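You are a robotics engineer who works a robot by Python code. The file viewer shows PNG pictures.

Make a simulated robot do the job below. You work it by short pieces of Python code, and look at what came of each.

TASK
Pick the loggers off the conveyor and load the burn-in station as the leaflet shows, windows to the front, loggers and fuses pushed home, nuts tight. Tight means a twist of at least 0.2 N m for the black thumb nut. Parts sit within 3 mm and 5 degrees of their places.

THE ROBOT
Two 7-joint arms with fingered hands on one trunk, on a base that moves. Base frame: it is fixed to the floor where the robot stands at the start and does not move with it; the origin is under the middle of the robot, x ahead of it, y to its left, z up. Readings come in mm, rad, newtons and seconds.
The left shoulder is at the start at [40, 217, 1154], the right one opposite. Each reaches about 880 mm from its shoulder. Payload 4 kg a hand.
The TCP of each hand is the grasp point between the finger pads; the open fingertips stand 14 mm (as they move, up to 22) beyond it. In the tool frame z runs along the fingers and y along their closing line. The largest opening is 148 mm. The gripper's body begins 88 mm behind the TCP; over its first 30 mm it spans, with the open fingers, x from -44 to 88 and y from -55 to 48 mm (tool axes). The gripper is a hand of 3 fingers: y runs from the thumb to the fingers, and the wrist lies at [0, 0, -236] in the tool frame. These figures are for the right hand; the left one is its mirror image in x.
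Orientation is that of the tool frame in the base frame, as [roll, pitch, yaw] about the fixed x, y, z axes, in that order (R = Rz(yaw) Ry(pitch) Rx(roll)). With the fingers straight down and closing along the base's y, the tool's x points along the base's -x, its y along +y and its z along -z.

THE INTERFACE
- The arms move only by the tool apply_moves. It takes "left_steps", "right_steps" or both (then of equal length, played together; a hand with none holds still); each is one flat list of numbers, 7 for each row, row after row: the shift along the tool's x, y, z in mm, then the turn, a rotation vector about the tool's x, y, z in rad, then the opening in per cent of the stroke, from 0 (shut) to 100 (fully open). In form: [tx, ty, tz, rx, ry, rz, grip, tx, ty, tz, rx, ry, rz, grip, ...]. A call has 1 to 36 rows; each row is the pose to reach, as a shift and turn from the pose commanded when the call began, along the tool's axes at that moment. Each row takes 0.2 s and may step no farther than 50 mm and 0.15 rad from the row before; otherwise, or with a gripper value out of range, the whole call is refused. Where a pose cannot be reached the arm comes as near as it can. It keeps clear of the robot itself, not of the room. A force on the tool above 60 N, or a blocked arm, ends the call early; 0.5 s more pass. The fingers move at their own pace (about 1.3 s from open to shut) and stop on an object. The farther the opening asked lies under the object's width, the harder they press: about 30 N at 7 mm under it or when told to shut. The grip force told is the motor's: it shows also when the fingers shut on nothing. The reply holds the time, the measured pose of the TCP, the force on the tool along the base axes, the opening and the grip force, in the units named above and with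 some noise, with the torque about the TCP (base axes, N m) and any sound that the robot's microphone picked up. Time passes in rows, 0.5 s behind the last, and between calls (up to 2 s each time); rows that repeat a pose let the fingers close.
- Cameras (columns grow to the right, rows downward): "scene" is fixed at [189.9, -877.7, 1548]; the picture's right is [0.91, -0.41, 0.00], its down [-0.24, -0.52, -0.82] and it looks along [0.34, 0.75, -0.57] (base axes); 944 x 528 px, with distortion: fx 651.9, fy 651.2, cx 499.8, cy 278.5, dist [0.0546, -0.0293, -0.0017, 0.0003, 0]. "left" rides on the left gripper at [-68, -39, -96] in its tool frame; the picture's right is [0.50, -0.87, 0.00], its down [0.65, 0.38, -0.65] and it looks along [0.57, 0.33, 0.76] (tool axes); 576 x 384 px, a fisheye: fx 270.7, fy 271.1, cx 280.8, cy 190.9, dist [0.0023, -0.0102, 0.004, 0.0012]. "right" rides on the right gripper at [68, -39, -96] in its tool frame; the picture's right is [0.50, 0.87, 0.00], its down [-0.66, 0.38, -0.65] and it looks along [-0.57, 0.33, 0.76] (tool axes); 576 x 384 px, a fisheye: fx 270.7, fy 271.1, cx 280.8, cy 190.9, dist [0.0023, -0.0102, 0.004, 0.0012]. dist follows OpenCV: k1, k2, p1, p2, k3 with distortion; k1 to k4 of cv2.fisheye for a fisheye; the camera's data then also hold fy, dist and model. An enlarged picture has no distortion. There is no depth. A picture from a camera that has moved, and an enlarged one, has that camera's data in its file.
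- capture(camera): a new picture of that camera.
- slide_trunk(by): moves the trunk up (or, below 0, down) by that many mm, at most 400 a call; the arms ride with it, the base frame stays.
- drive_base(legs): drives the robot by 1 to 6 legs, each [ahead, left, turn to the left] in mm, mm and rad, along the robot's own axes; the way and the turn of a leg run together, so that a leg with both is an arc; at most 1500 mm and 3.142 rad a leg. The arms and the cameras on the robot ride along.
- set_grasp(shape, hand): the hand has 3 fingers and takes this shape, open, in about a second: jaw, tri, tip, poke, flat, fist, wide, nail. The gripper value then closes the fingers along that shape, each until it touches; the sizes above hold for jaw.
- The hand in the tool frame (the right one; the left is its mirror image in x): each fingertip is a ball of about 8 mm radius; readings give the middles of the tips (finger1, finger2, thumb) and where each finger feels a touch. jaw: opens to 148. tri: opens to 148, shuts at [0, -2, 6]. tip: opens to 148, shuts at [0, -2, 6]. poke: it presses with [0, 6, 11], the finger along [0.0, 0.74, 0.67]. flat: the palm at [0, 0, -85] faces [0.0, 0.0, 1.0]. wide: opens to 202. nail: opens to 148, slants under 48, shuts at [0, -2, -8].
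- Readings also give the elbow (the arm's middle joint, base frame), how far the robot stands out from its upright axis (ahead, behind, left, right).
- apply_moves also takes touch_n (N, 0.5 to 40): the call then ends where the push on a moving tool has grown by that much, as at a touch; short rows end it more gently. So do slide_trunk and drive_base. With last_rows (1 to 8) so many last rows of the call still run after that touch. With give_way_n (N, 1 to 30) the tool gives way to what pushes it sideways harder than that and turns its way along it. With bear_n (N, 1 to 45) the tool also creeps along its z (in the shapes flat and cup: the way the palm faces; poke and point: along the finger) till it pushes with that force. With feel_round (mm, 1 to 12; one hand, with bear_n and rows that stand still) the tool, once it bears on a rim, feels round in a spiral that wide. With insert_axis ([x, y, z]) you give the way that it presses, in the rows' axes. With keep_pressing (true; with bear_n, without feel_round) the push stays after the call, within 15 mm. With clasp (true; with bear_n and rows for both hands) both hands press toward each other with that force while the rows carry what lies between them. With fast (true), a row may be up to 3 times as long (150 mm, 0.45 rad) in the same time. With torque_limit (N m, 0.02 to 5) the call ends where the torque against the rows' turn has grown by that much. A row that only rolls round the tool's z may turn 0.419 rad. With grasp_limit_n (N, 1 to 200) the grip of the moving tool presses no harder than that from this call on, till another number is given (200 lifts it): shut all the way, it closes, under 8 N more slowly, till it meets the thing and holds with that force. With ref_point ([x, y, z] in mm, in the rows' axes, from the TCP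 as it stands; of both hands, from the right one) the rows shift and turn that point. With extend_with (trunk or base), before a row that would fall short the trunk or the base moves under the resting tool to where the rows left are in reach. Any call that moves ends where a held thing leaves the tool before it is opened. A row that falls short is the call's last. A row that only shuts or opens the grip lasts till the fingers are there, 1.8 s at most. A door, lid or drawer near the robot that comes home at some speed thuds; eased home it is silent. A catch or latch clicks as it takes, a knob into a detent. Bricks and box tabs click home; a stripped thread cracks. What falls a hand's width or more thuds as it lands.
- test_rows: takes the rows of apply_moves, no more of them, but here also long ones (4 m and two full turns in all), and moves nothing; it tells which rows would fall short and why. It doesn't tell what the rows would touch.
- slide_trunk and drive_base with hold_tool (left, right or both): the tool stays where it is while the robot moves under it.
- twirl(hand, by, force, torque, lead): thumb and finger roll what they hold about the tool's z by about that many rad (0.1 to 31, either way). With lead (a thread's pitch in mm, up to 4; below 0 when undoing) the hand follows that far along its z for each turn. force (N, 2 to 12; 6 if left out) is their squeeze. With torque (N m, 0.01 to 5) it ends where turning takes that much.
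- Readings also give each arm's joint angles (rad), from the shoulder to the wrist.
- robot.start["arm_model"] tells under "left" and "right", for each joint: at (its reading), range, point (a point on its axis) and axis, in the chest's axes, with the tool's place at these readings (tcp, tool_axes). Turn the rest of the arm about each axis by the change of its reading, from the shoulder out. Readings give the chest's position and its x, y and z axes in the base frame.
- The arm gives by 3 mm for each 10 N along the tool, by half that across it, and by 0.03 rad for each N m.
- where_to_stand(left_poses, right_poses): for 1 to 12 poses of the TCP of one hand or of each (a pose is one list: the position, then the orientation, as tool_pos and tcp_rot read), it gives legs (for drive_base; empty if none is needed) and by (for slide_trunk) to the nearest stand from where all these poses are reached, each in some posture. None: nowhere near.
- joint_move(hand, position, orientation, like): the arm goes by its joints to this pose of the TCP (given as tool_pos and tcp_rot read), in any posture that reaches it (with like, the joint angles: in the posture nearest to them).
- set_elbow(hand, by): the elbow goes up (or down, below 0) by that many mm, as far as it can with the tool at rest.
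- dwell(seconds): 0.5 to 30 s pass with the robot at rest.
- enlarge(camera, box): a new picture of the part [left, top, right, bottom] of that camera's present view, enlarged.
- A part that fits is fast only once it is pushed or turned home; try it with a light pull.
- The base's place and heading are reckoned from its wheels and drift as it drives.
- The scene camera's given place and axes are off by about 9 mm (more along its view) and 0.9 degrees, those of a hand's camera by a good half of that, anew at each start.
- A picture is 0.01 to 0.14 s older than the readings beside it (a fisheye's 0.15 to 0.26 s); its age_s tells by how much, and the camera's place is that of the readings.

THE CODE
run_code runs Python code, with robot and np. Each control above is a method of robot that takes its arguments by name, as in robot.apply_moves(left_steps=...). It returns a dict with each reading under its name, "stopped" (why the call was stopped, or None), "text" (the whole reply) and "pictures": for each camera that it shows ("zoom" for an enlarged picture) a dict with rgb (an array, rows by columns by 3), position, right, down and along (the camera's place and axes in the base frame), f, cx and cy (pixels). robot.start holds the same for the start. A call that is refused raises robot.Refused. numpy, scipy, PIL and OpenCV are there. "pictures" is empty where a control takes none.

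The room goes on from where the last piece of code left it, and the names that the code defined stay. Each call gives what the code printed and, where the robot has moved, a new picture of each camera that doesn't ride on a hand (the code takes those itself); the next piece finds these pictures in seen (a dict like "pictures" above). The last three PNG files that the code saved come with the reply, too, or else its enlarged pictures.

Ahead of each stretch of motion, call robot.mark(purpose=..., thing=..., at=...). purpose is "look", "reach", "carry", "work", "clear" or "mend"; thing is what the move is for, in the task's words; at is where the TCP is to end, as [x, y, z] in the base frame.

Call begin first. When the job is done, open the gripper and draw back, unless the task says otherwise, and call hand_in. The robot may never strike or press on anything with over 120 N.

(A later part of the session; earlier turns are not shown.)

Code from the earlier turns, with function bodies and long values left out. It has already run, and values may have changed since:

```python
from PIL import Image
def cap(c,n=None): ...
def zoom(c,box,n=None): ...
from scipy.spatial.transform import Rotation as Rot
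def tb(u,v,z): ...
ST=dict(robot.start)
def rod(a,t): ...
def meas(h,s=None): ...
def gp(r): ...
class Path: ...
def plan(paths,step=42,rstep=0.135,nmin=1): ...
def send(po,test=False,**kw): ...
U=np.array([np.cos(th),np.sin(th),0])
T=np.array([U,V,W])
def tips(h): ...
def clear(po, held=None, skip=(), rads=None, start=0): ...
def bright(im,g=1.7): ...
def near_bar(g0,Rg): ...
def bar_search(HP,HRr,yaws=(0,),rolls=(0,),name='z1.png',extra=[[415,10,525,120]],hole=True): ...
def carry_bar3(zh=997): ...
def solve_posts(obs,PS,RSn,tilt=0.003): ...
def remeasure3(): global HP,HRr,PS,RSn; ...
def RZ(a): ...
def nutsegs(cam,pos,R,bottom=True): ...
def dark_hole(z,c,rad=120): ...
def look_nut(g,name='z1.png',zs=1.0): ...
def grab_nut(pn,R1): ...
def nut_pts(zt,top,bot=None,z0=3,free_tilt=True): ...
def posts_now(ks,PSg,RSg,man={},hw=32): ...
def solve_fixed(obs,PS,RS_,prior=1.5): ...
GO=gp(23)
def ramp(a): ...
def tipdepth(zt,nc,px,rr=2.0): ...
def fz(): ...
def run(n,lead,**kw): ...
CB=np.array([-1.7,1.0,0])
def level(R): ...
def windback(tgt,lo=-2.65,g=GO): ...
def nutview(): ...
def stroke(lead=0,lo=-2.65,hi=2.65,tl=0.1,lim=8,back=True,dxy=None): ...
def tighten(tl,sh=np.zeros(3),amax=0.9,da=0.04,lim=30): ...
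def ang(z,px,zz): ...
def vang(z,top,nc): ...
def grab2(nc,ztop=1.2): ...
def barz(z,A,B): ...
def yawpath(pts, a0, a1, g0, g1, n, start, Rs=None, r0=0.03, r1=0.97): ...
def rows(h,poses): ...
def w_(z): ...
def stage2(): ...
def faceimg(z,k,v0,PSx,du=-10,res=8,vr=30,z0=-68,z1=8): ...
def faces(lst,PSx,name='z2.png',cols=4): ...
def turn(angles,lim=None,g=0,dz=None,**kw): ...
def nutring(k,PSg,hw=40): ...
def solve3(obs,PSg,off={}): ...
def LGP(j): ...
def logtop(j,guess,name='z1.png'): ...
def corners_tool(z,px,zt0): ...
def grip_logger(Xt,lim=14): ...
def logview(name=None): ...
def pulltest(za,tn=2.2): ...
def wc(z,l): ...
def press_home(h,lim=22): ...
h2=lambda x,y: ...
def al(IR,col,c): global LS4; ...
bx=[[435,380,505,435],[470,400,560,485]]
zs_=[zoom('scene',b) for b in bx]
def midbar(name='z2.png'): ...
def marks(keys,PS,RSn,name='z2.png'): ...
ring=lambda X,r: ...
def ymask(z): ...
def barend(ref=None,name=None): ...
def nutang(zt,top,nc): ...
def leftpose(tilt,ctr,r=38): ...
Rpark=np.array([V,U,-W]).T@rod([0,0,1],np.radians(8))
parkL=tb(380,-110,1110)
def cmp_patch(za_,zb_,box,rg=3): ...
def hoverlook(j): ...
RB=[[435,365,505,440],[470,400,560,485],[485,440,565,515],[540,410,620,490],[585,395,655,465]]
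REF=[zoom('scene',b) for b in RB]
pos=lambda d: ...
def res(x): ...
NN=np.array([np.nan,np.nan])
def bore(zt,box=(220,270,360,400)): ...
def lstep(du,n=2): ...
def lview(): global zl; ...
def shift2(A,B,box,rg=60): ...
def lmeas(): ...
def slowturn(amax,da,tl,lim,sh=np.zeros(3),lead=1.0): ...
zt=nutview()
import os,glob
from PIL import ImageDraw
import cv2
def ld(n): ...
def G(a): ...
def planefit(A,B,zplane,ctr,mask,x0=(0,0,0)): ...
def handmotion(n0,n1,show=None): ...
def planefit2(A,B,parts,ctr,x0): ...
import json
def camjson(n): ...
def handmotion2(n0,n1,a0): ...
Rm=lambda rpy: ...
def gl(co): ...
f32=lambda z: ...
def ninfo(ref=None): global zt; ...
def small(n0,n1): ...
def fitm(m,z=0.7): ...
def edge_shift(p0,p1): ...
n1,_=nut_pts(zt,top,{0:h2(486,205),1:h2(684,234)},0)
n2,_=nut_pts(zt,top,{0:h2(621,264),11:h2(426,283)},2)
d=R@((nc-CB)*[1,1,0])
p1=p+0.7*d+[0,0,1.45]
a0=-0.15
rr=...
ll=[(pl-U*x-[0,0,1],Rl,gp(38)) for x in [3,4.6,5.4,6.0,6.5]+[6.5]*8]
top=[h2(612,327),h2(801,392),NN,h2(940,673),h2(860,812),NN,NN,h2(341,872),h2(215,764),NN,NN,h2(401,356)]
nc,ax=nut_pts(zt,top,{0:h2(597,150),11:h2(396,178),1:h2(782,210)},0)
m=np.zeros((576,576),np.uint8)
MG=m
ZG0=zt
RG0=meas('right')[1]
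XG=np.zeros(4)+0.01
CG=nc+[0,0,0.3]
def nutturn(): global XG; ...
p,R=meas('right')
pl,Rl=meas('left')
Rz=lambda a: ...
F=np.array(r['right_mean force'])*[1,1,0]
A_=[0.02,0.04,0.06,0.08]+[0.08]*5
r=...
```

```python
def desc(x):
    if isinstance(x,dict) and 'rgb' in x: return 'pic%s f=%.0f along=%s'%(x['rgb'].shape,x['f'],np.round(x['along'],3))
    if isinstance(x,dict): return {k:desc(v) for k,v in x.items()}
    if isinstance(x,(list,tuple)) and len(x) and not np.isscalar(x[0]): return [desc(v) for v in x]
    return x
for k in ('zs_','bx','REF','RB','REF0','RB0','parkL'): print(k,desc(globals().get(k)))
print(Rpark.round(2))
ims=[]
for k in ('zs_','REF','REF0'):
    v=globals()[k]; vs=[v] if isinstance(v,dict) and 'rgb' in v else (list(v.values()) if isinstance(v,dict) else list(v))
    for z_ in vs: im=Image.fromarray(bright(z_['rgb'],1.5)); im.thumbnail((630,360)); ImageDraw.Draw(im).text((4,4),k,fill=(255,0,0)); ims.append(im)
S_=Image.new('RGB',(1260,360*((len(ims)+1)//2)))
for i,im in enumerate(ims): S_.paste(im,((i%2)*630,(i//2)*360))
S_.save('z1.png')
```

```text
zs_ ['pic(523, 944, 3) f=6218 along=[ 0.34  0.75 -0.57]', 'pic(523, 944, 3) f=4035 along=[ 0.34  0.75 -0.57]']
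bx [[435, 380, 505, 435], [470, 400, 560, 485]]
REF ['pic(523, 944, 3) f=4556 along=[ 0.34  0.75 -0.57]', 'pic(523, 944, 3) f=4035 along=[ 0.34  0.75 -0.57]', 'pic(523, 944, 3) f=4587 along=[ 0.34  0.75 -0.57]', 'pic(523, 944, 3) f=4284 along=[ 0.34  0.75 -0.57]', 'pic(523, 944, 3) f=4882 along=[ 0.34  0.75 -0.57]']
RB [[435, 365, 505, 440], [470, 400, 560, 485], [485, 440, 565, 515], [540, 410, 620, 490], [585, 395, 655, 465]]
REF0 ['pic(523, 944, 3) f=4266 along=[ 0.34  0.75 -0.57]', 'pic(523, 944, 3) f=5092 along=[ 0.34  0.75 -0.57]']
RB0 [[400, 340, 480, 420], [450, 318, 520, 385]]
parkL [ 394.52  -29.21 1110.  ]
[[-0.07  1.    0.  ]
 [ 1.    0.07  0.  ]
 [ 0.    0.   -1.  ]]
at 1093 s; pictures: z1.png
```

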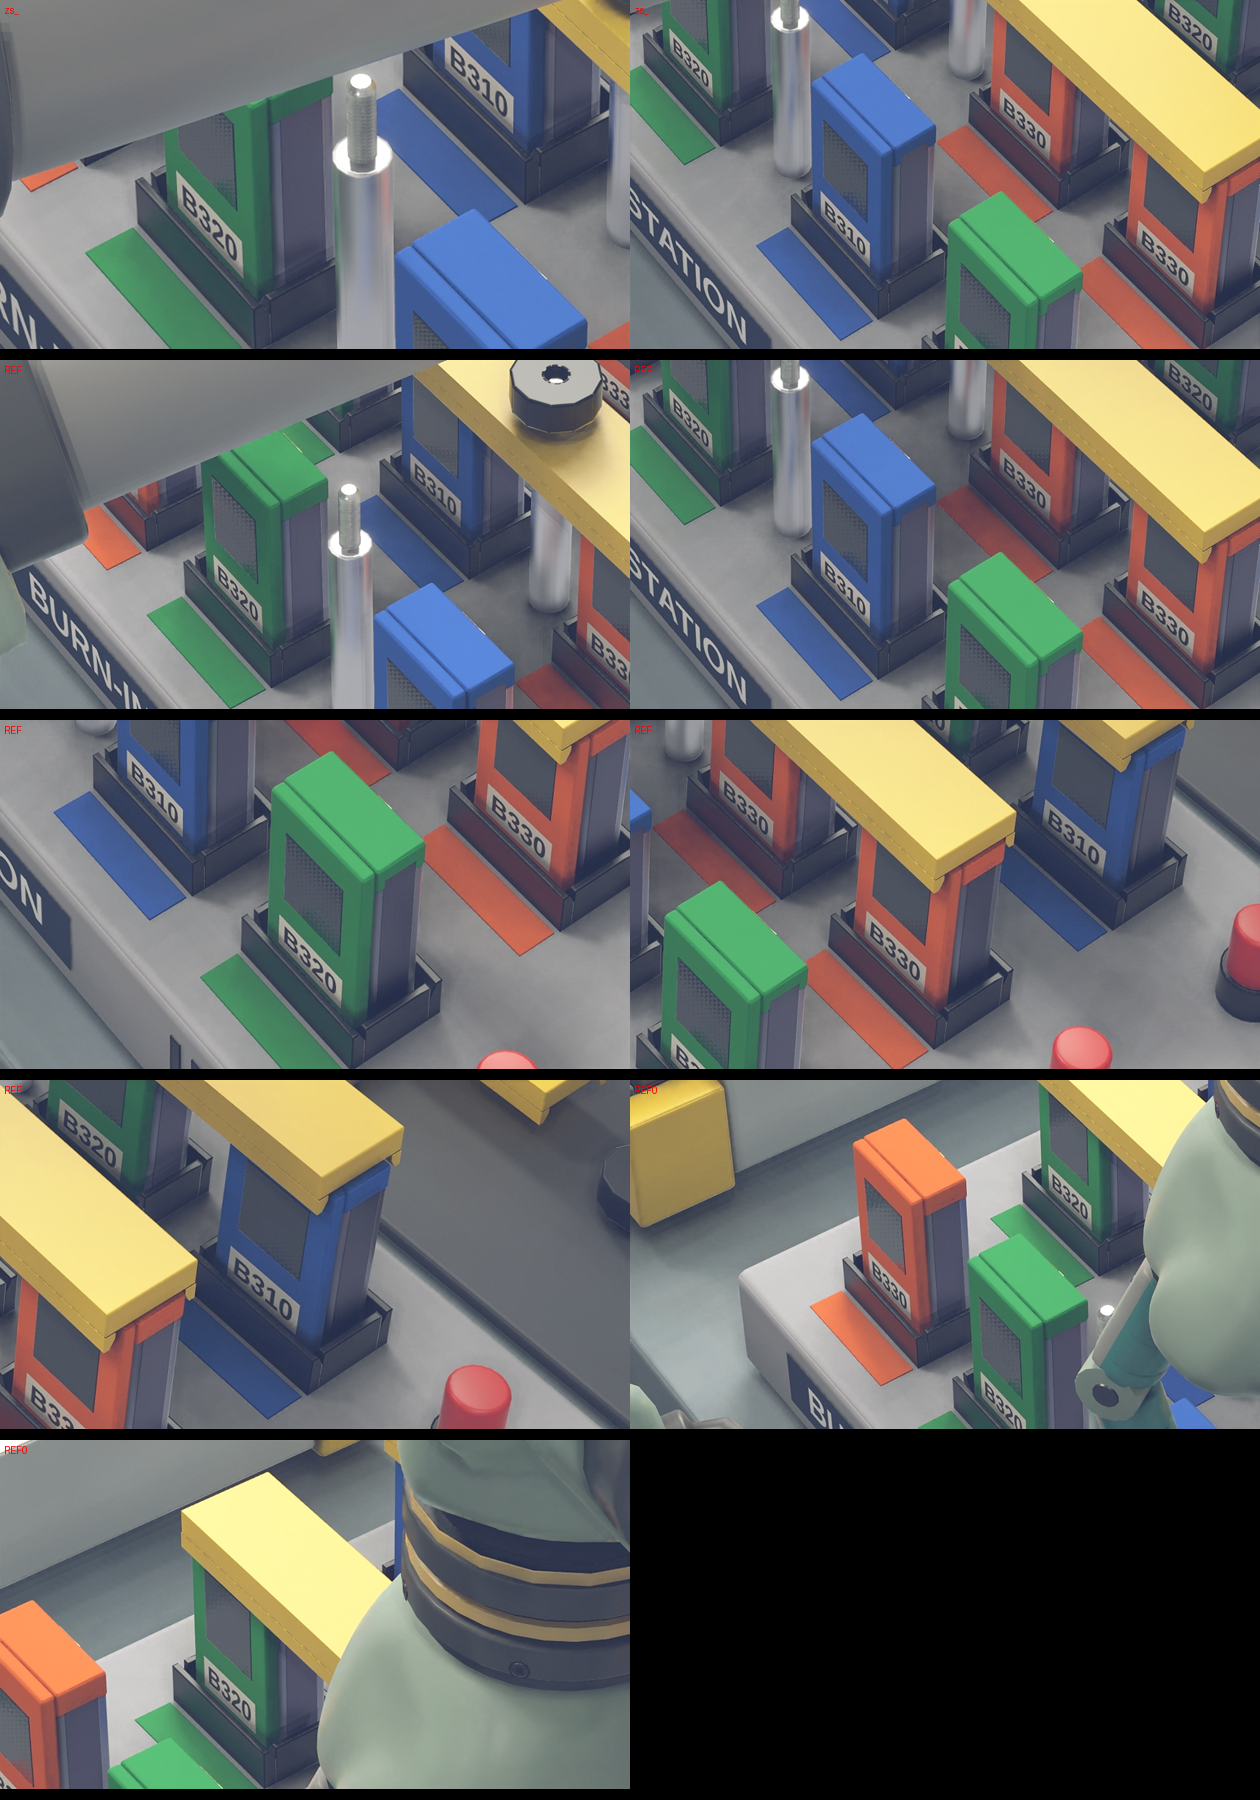

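```python
p,R=meas('right'); pl,Rl=meas('left'); Rz=lambda a:R@rod([0,0,1],a)
rr=[(p,Rz(-0.015),0),(p,Rz(-0.03),0),(p,Rz(-0.045),0),(p,Rz(-0.045),GO),(p+[0,0,1],Rz(-0.045),gp(25))]
ll=[(pl+U*0.1,Rl,gp(38)),(pl+U*0.3,Rl,gp(38)),(pl+U*0.7,Rl,gp(38)),(pl+U*3,Rl,gp(38)),(pl+U*6.5+[0,0,1],Rl,gp(38))]
restR=p+tb(-10,-10,175)
PR=Path('right',[rr[-1][0]+[0,0,90],restR],Rz(-1.1),gp(40),rr=(0.2,1),gr=(0.4,1),start=rr[-1][:2]); PR.g0=gp(25)
s0=ll[-1][0]; PL=Path('left',[s0+[0,0,75],parkL],Rpark,gp(38),rr=(0.15,1),start=ll[-1][:2])
po=plan([PR,PL]); po={'right':rr+po['right'],'left':ll+po['left']}
print([tuple(np.round(T@x[0]).astype(int).tolist()) for x in po['left']]); print([tuple(np.round(T@x[0]).astype(int).tolist()) for x in po['right']])
clear(po,start=7); print(send(po,test=True))
```

```text
[(307, -292, 960), (307, -292, 960), (307, -292, 960), (309, -292, 960), (313, -292, 961), (313, -292, 966), (314, -290, 976), (315, -285, 990), (319, -275, 1007), (324, -262, 1022), (329, -247, 1035), (335, -232, 1047), (341, -216, 1058), (347, -199, 1068), (353, -182, 1077), (360, -165, 1085), (366, -148, 1094), (372, -133, 1100), (376, -122, 1105), (379, -114, 1108), (380, -110, 1110)]
[(323, -404, 974), (323, -404, 974), (323, -404, 974), (323, -404, 974), (323, -404, 975), (323, -404, 978), (323, -404, 985), (323, -404, 995), (323, -405, 1009), (323, -405, 1023), (322, -405, 1037), (322, -406, 1051), (321, -407, 1064), (320, -408, 1078), (319, -409, 1092), (318, -410, 1106), (317, -411, 1119), (315, -412, 1131), (314, -413, 1140), (314, -414, 1146), (313, -414, 1149)]
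clearance [(9.6, 'r:post0', 7), (21.6, 'l:sb1', 7), (22.4, 'l:L00', 7), (23.1, 'r:L01', 7), (24.0, 'r:L02', 7)] rows 21
every row is in reach
at 1093 s; pictures: scene
```

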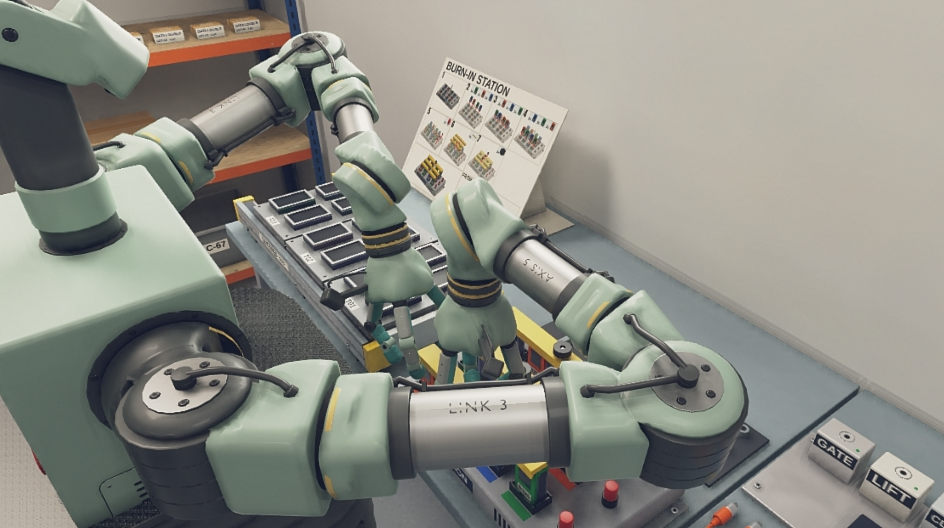

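```python
robot.mark(purpose='clear',thing='black thumb nut (front)',at=[float(x) for x in restR])
r=send(po); print(ST['right_joint angles'],ST['left_joint angles'],ST['right_elbow'])
cs=cap('scene'); z_=zoom('scene',[380,280,720,528]); Image.fromarray(bright(z_['rgb'],1.4)).resize((1416,784),Image.BICUBIC).save('z1.png')
Image.fromarray(bright(cap('right')['rgb'],1.4)).resize((1152,768),Image.BICUBIC).save('z2.png')
Image.fromarray(bright(cap('left')['rgb'],1.4)).resize((1152,768),Image.BICUBIC).save('z3.png')
```

```text
t=1097.6 stopped=None
 L [ 377.8 -109.  1110.4] F=[ 0.5  0.8 -0.2] open=59.2 gf=0.1 margin=0.40
 R [ 315.3 -414.1 1147.3] F=[-0.3  0.7  0.2] open=63.4 gf=0.0 margin=0.40
[2.068, 0.691, -1.344, 2.115, -1.761, 2.267, 0.564] [2.264, 0.606, -1.843, 1.963, -1.573, 1.813, -2.606] [418.2, -606.7, 1307.4]
at 1098 s; pictures: scene, z1.png, z2.png, z3.png
```

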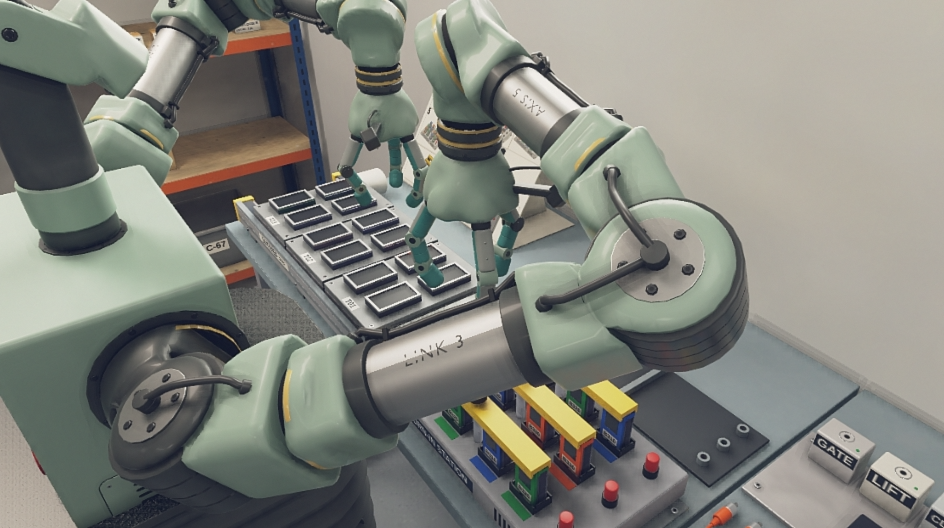

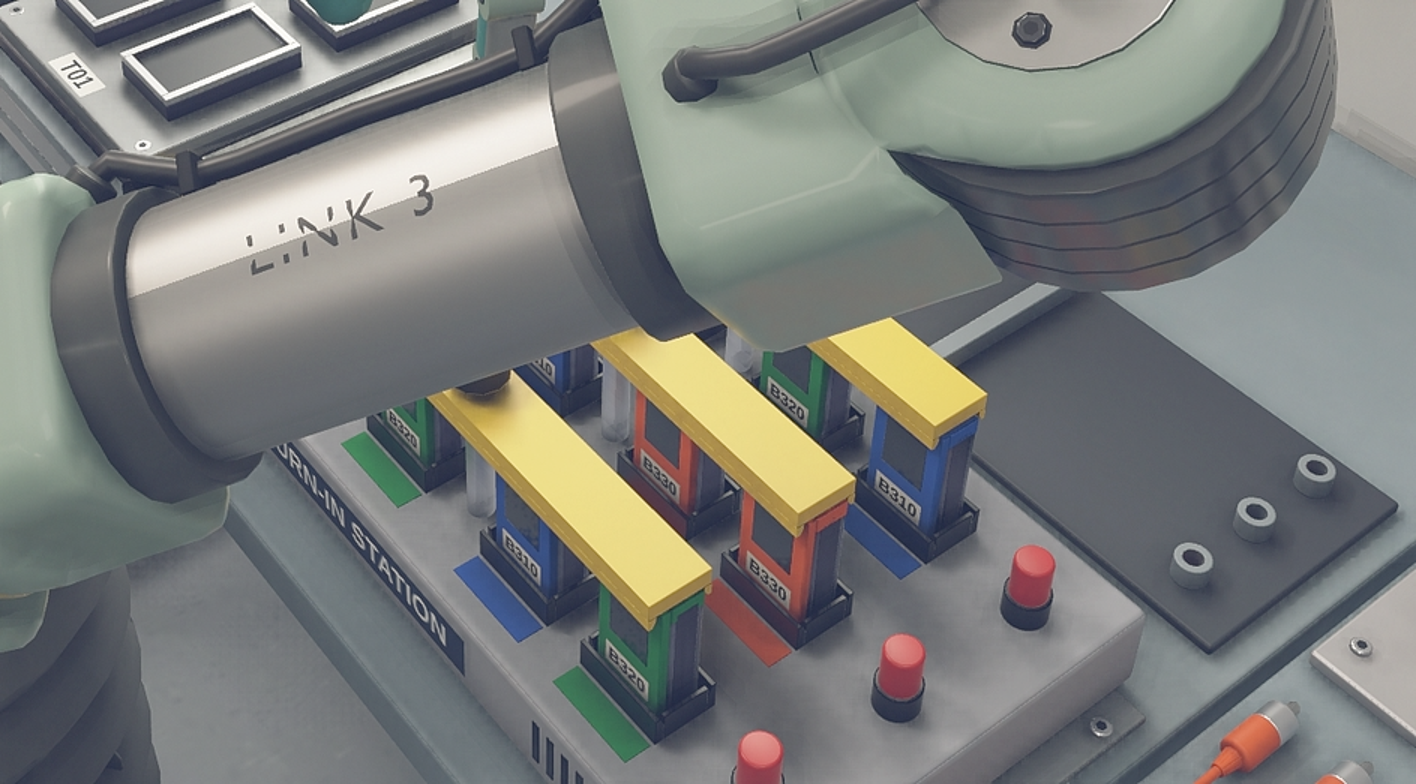

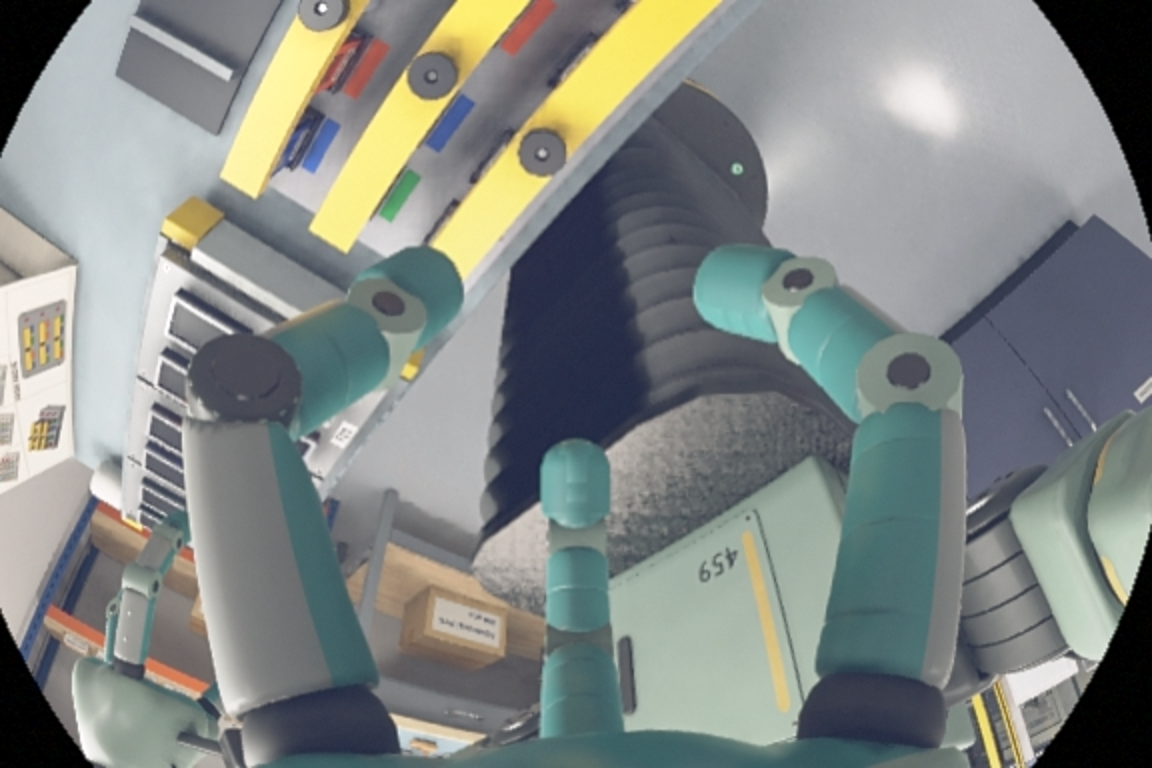

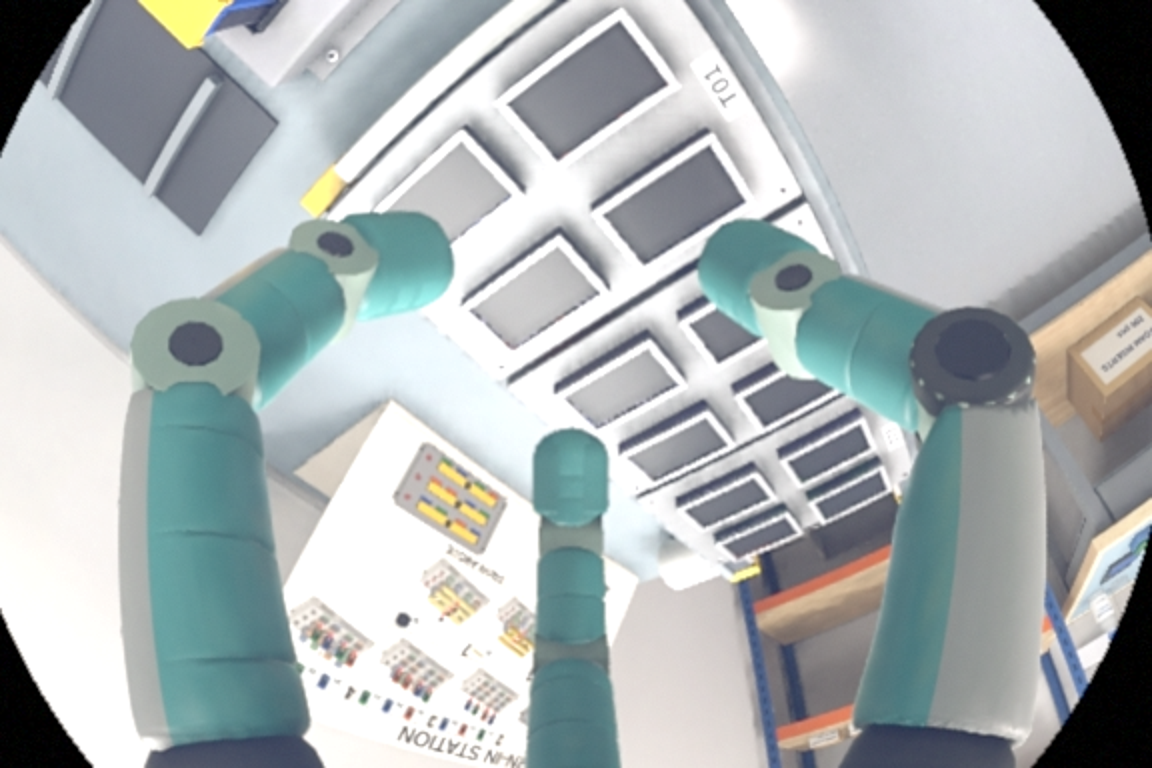

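```python
cap('scene'); NOW=[zoom('scene',b) for b in RB]; NOW2=[zoom('scene',b) for b in bx]
k=944/630
def bb(x0,y0,x1,y1): return tuple(int(v*k) for v in (x0,y0,x1,y1))
tests=[('front 2 green',REF[0],NOW[0],bb(215,205,258,265)),('front 2 green (b)',REF[1],NOW[1],bb(42,52,78,95)),('front 2 green (zs)',zs_[0],NOW2[0],bb(178,180,242,262)),
('front 3 blue',REF[1],NOW[1],bb(192,208,238,262)),('front 3 blue (zs)',zs_[1],NOW2[1],bb(192,208,238,262)),('front 4 green',REF[2],NOW[2],bb(280,215,342,288)),
('middle 3',REF[1],NOW[1],bb(378,110,424,158)),('middle 4',REF[3],NOW[3],bb(238,185,295,255)),('back 4',REF[4],NOW[4],bb(230,178,298,245)),('back 3',REF[4],NOW[4],bb(60,35,120,100)),
('fixed: name plate',REF[1],NOW[1],bb(10,215,115,335)),('fixed: fuse holder',REF[4],NOW[4],bb(445,290,512,345))]
for nm,a_,b_,box in tests: print(nm,cmp_patch(a_,b_,box))
S_=Image.new('RGB',(1888,1046))
for i,z_ in enumerate([REF[1],NOW[1],REF[2],NOW[2]]): S_.paste(Image.fromarray(bright(z_['rgb'],1.5)),((i%2)*944,(i//2)*523))
S_.resize((1416,784)).save('z1.png')
cap('right'); z_=zoom('right',[100,0,300,130]); Image.fromarray(bright(z_['rgb'],1.3)).resize((1152,int(1152*z_['rgb'].shape[0]/z_['rgb'].shape[1])),Image.BICUBIC).save('z2.png')
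cap('left'); z_=zoom('left',[135,190,325,384]); Image.fromarray(bright(z_['rgb'],1.0)).rotate(180).resize((1100,int(1100*z_['rgb'].shape[0]/z_['rgb'].shape[1])),Image.BICUBIC).save('z3.png')
```

```text
front 2 green (array([-0., -0.]), 0.11)
front 2 green (b) (array([-0., -0.]), 0.11)
front 2 green (zs) (array([-0., -0.]), 0.11)
front 3 blue (array([-0., -0.]), 0.03)
front 3 blue (zs) (array([-0., -0.]), 0.03)
front 4 green (array([-0.1, -1.2]), 0.12)
middle 3 (array([0.1, 0.2]), 0.16)
middle 4 (array([-0., -0.]), 0.06)
back 4 (array([-0. ,  0.1]), 0.16)
back 3 (array([0.1, 0.2]), 0.15)
fixed: name plate (array([-0., -0.]), 0.06)
fixed: fuse holder (array([-0. , -0.1]), 0.1)
at 1098 s; pictures: z1.png, z2.png, z3.png
```

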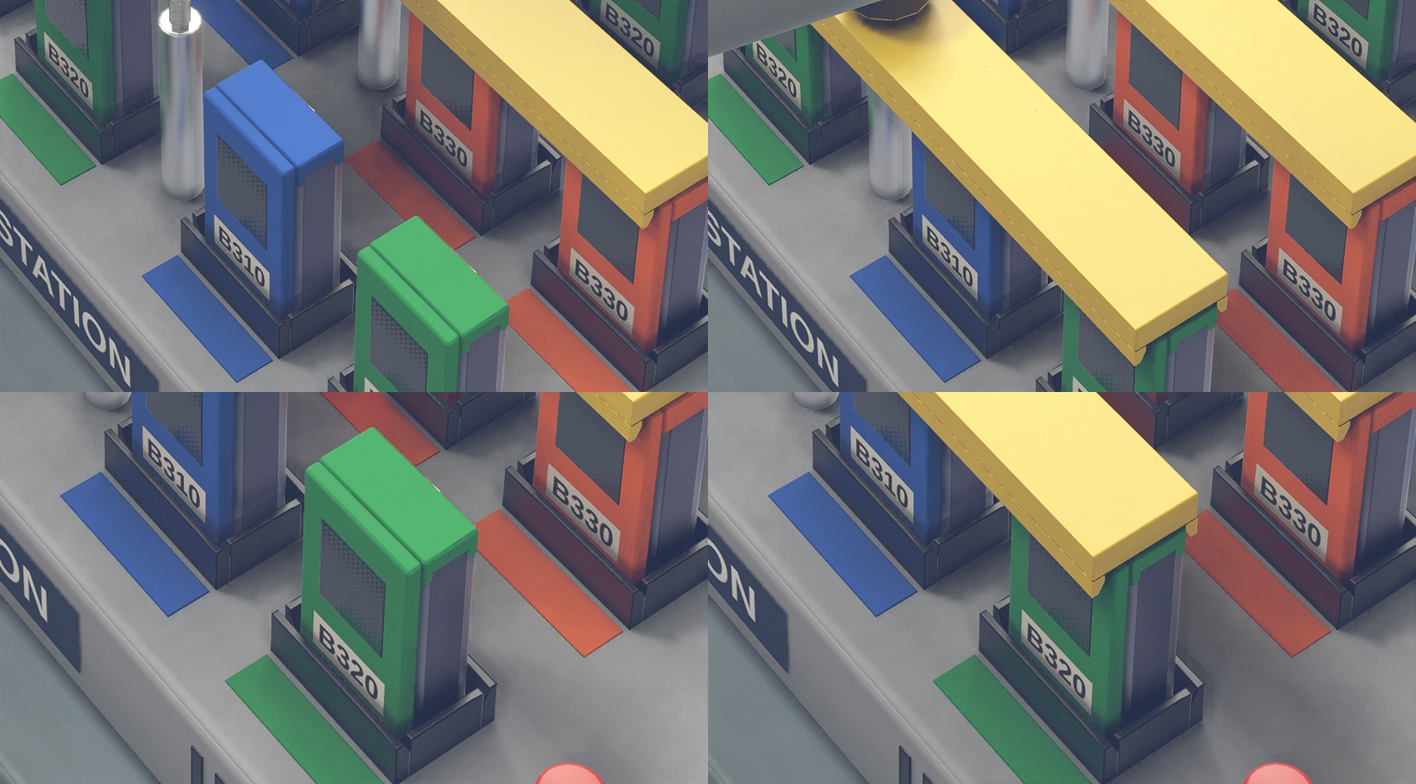

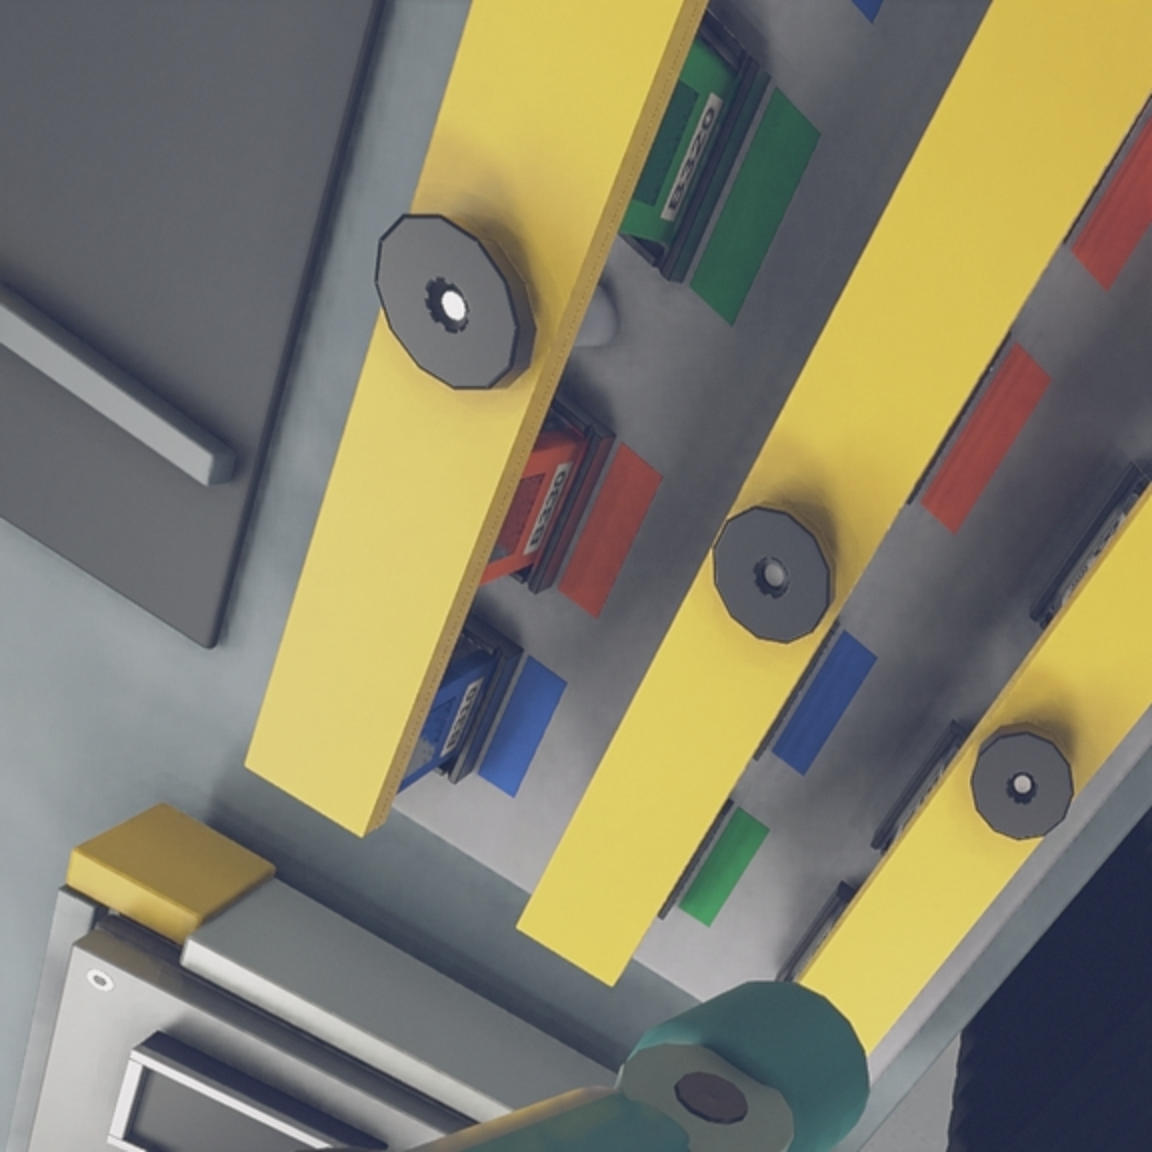

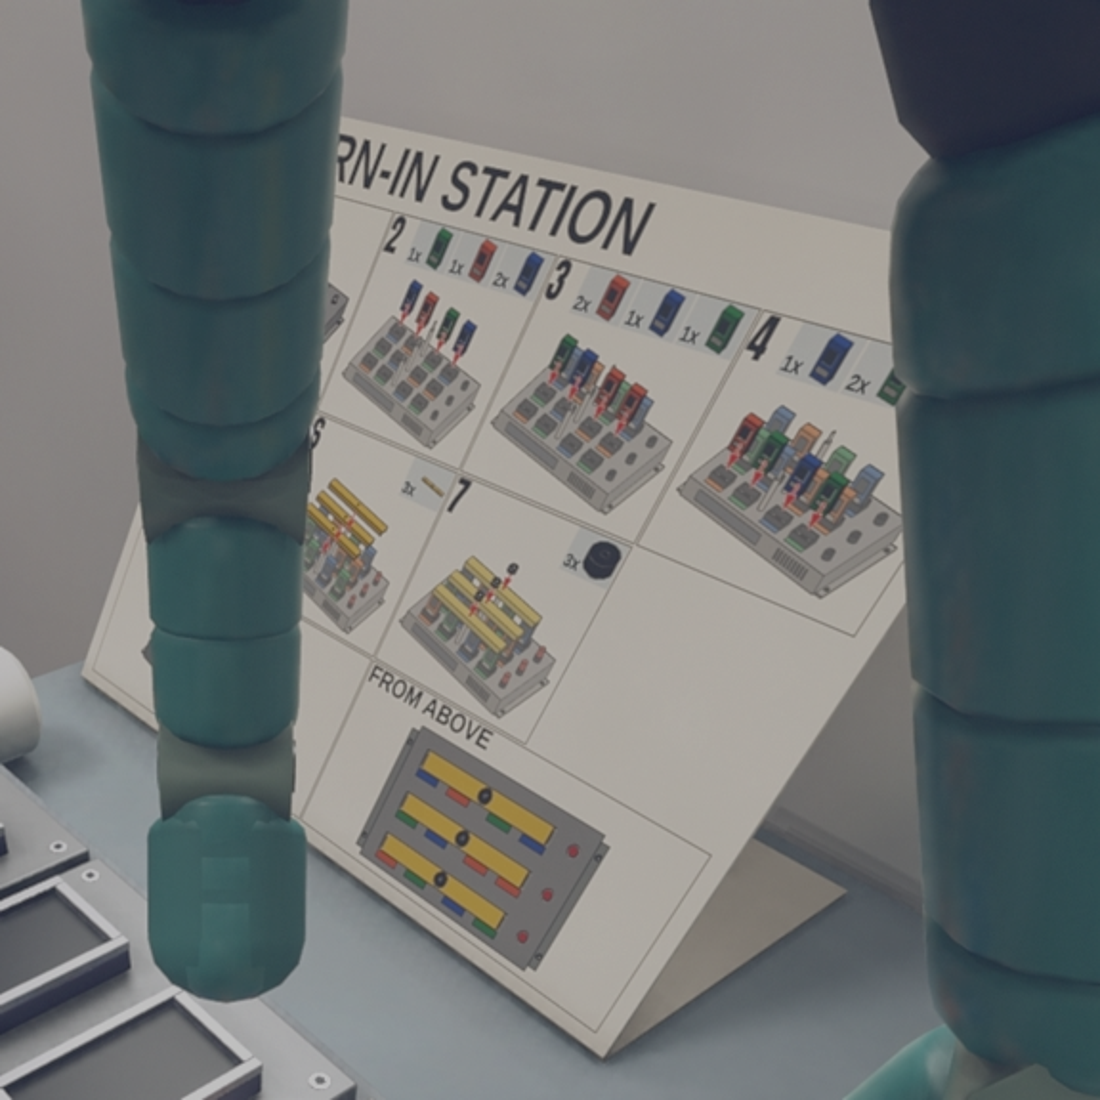

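```python
def loadz(n):
    j=json.load(open('pics/%s_zoom.json'%n)); j['rgb']=np.array(Image.open('pics/%s_zoom.png'%n).convert('RGB')); return j
ref=NOW[2]; print({k:v for k,v in ref.items() if k!='rgb'})
def warp_to(z_,ref):
    # both are undistorted views of the fixed scene camera
    Ra=np.array([z_['right'],z_['down'],z_['along']]); Rb=np.array([ref['right'],ref['down'],ref['along']])
    Ka=np.array([[z_['f'],0,z_['cx']],[0,z_['f'],z_['cy']],[0,0,1]]); Kb=np.array([[ref['f'],0,ref['cx']],[0,ref['f'],ref['cy']],[0,0,1]])
    H=Ka@Ra@np.linalg.inv(Rb)@np.linalg.inv(Kb); return {'rgb':cv2.warpPerspective(z_['rgb'],H,(944,523),flags=cv2.INTER_CUBIC|cv2.WARP_INVERSE_MAP)}
boxL=bb(280,215,342,288); boxS=bb(330,300,400,345)
out=[]
for f in sorted(glob.glob('pics/*_zoom.json'),key=lambda f:int(os.path.basename(f).split('_')[0])):
    nm=os.path.basename(f).split('_')[0]; j=json.load(open(f))
    if np.linalg.norm(np.array(j['position'])-np.array(ref['position']))>1 or j['f']<2000: continue
    wz=warp_to(loadz(nm),ref)
    if (wz['rgb'][boxL[1]:boxL[3],boxL[0]:boxL[2]].sum(2)==0).mean()>0.01: continue
    s,q=cmp_patch(ref,wz,boxL)
    if q<0.45:
        s2,q2=cmp_patch(ref,wz,bb(203,245,300,330)); out.append(nm); print(nm,'f %.0f'%j['f'],'label',s,q,'sticker',s2,q2,'same as REF' if np.array_equal(loadz(nm)['rgb'],REF[2]['rgb']) else '')
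```

```text
{'position': array([ 189.9, -877.7, 1548. ]), 'right': array([ 0.91, -0.41,  0.  ]), 'down': array([-0.24, -0.52, -0.82]), 'along': array([ 0.34,  0.75, -0.57]), 'f': 4587.0, 'cx': 295.1, 'cy': -1135.1, 'age_s': 0.094}
518 f 3438 label [ 0.4 -0.1] 0.13 sticker [ 0.2 -0.2] 0.07 
568 f 3438 label [ 0.4 -0.1] 0.14 sticker [-0.2 -0.5] 0.08 
1168 f 2207 label [-0.1 -0.4] 0.19 sticker [-0.2 -0.5] 0.1 
1303 f 2451 label [ 0.2 -0.4] 0.18 sticker [-0.2 -0.7] 0.09 
1685 f 4587 label [0.1 1.2] 0.11 sticker [-0. -0.] 0.04 same as REF
1881 f 4047 label [ 0.3 -0.1] 0.07 sticker [0.5 0.2] 0.06 
1935 f 4047 label [ 0.3 -0.1] 0.08 sticker [0.5 0.2] 0.07 
1952 f 4047 label [ 0.3 -0.1] 0.09 sticker [0.4 0.1] 0.07 
2015 f 4047 label [ 0.3 -0.1] 0.09 sticker [0.4 0.1] 0.07 
2045 f 4587 label [-0. -0.] 0.0 sticker [-0. -0.] 0.0
at 1098 s; pictures: none, as the robot has not moved
```

```python
print('back fuse',cmp_patch(REF[4],NOW[4],bb(440,280,515,345)),'middle fuse',cmp_patch(REF[3],NOW[3],bb(418,300,485,347)),'front fuse',cmp_patch(REF[2],NOW[2],bb(472,325,542,347)))
print([l for l in r['text'].split('\n') if any(w_ in l.lower() for w_ in ('sound','heard','pop','crack','thud','micro'))], r['stopped'])
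cap('scene'); z_=zoom('scene',[545,440,700,528]); Image.fromarray(bright(z_['rgb'],1.4)).save('z1.png')
```

```text
back fuse (array([-0., -0.]), 0.12) middle fuse (array([ 0.1, -0.2]), 0.08) front fuse (array([ 0.1, -0.6]), 0.09)
[] None
at 1098 s; pictures: z1.png
```

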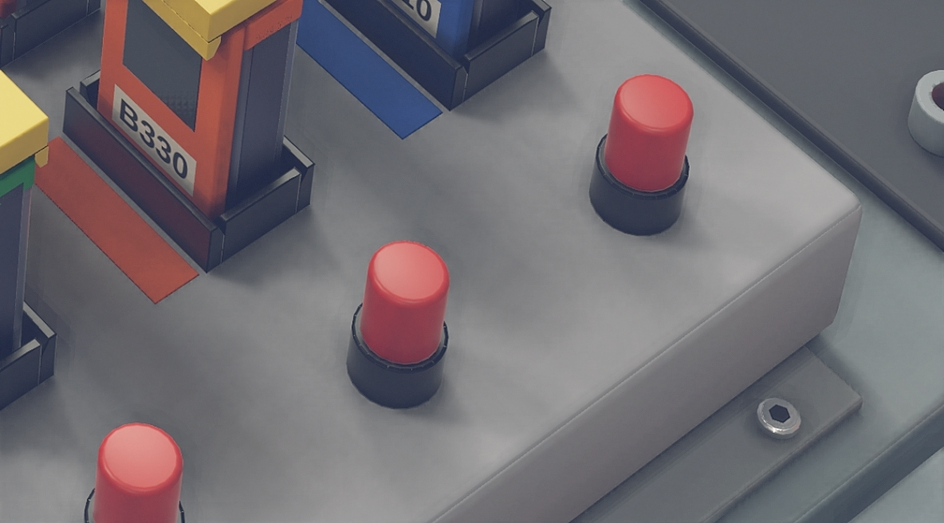

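```python
def redm(z_):
    a=z_['rgb'].astype(np.float32); m_=np.clip((a[...,0]-a[...,1]-15)/25,0,1); return {'rgb':np.repeat((m_*200+20)[...,None],3,2)}
print('front fuse outline',cmp_patch(redm(REF[2]),redm(NOW[2]),bb(472,322,542,346)),'middle',cmp_patch(redm(REF[3]),redm(NOW[3]),bb(418,300,485,346)))
```

```text
front fuse outline (array([-0., -0.]), 0.01) middle (array([-0. ,  0.1]), 0.01)
at 1098 s; pictures: none, as the robot has not moved
```

Request:
hand_in()

```text
Handed in.
```

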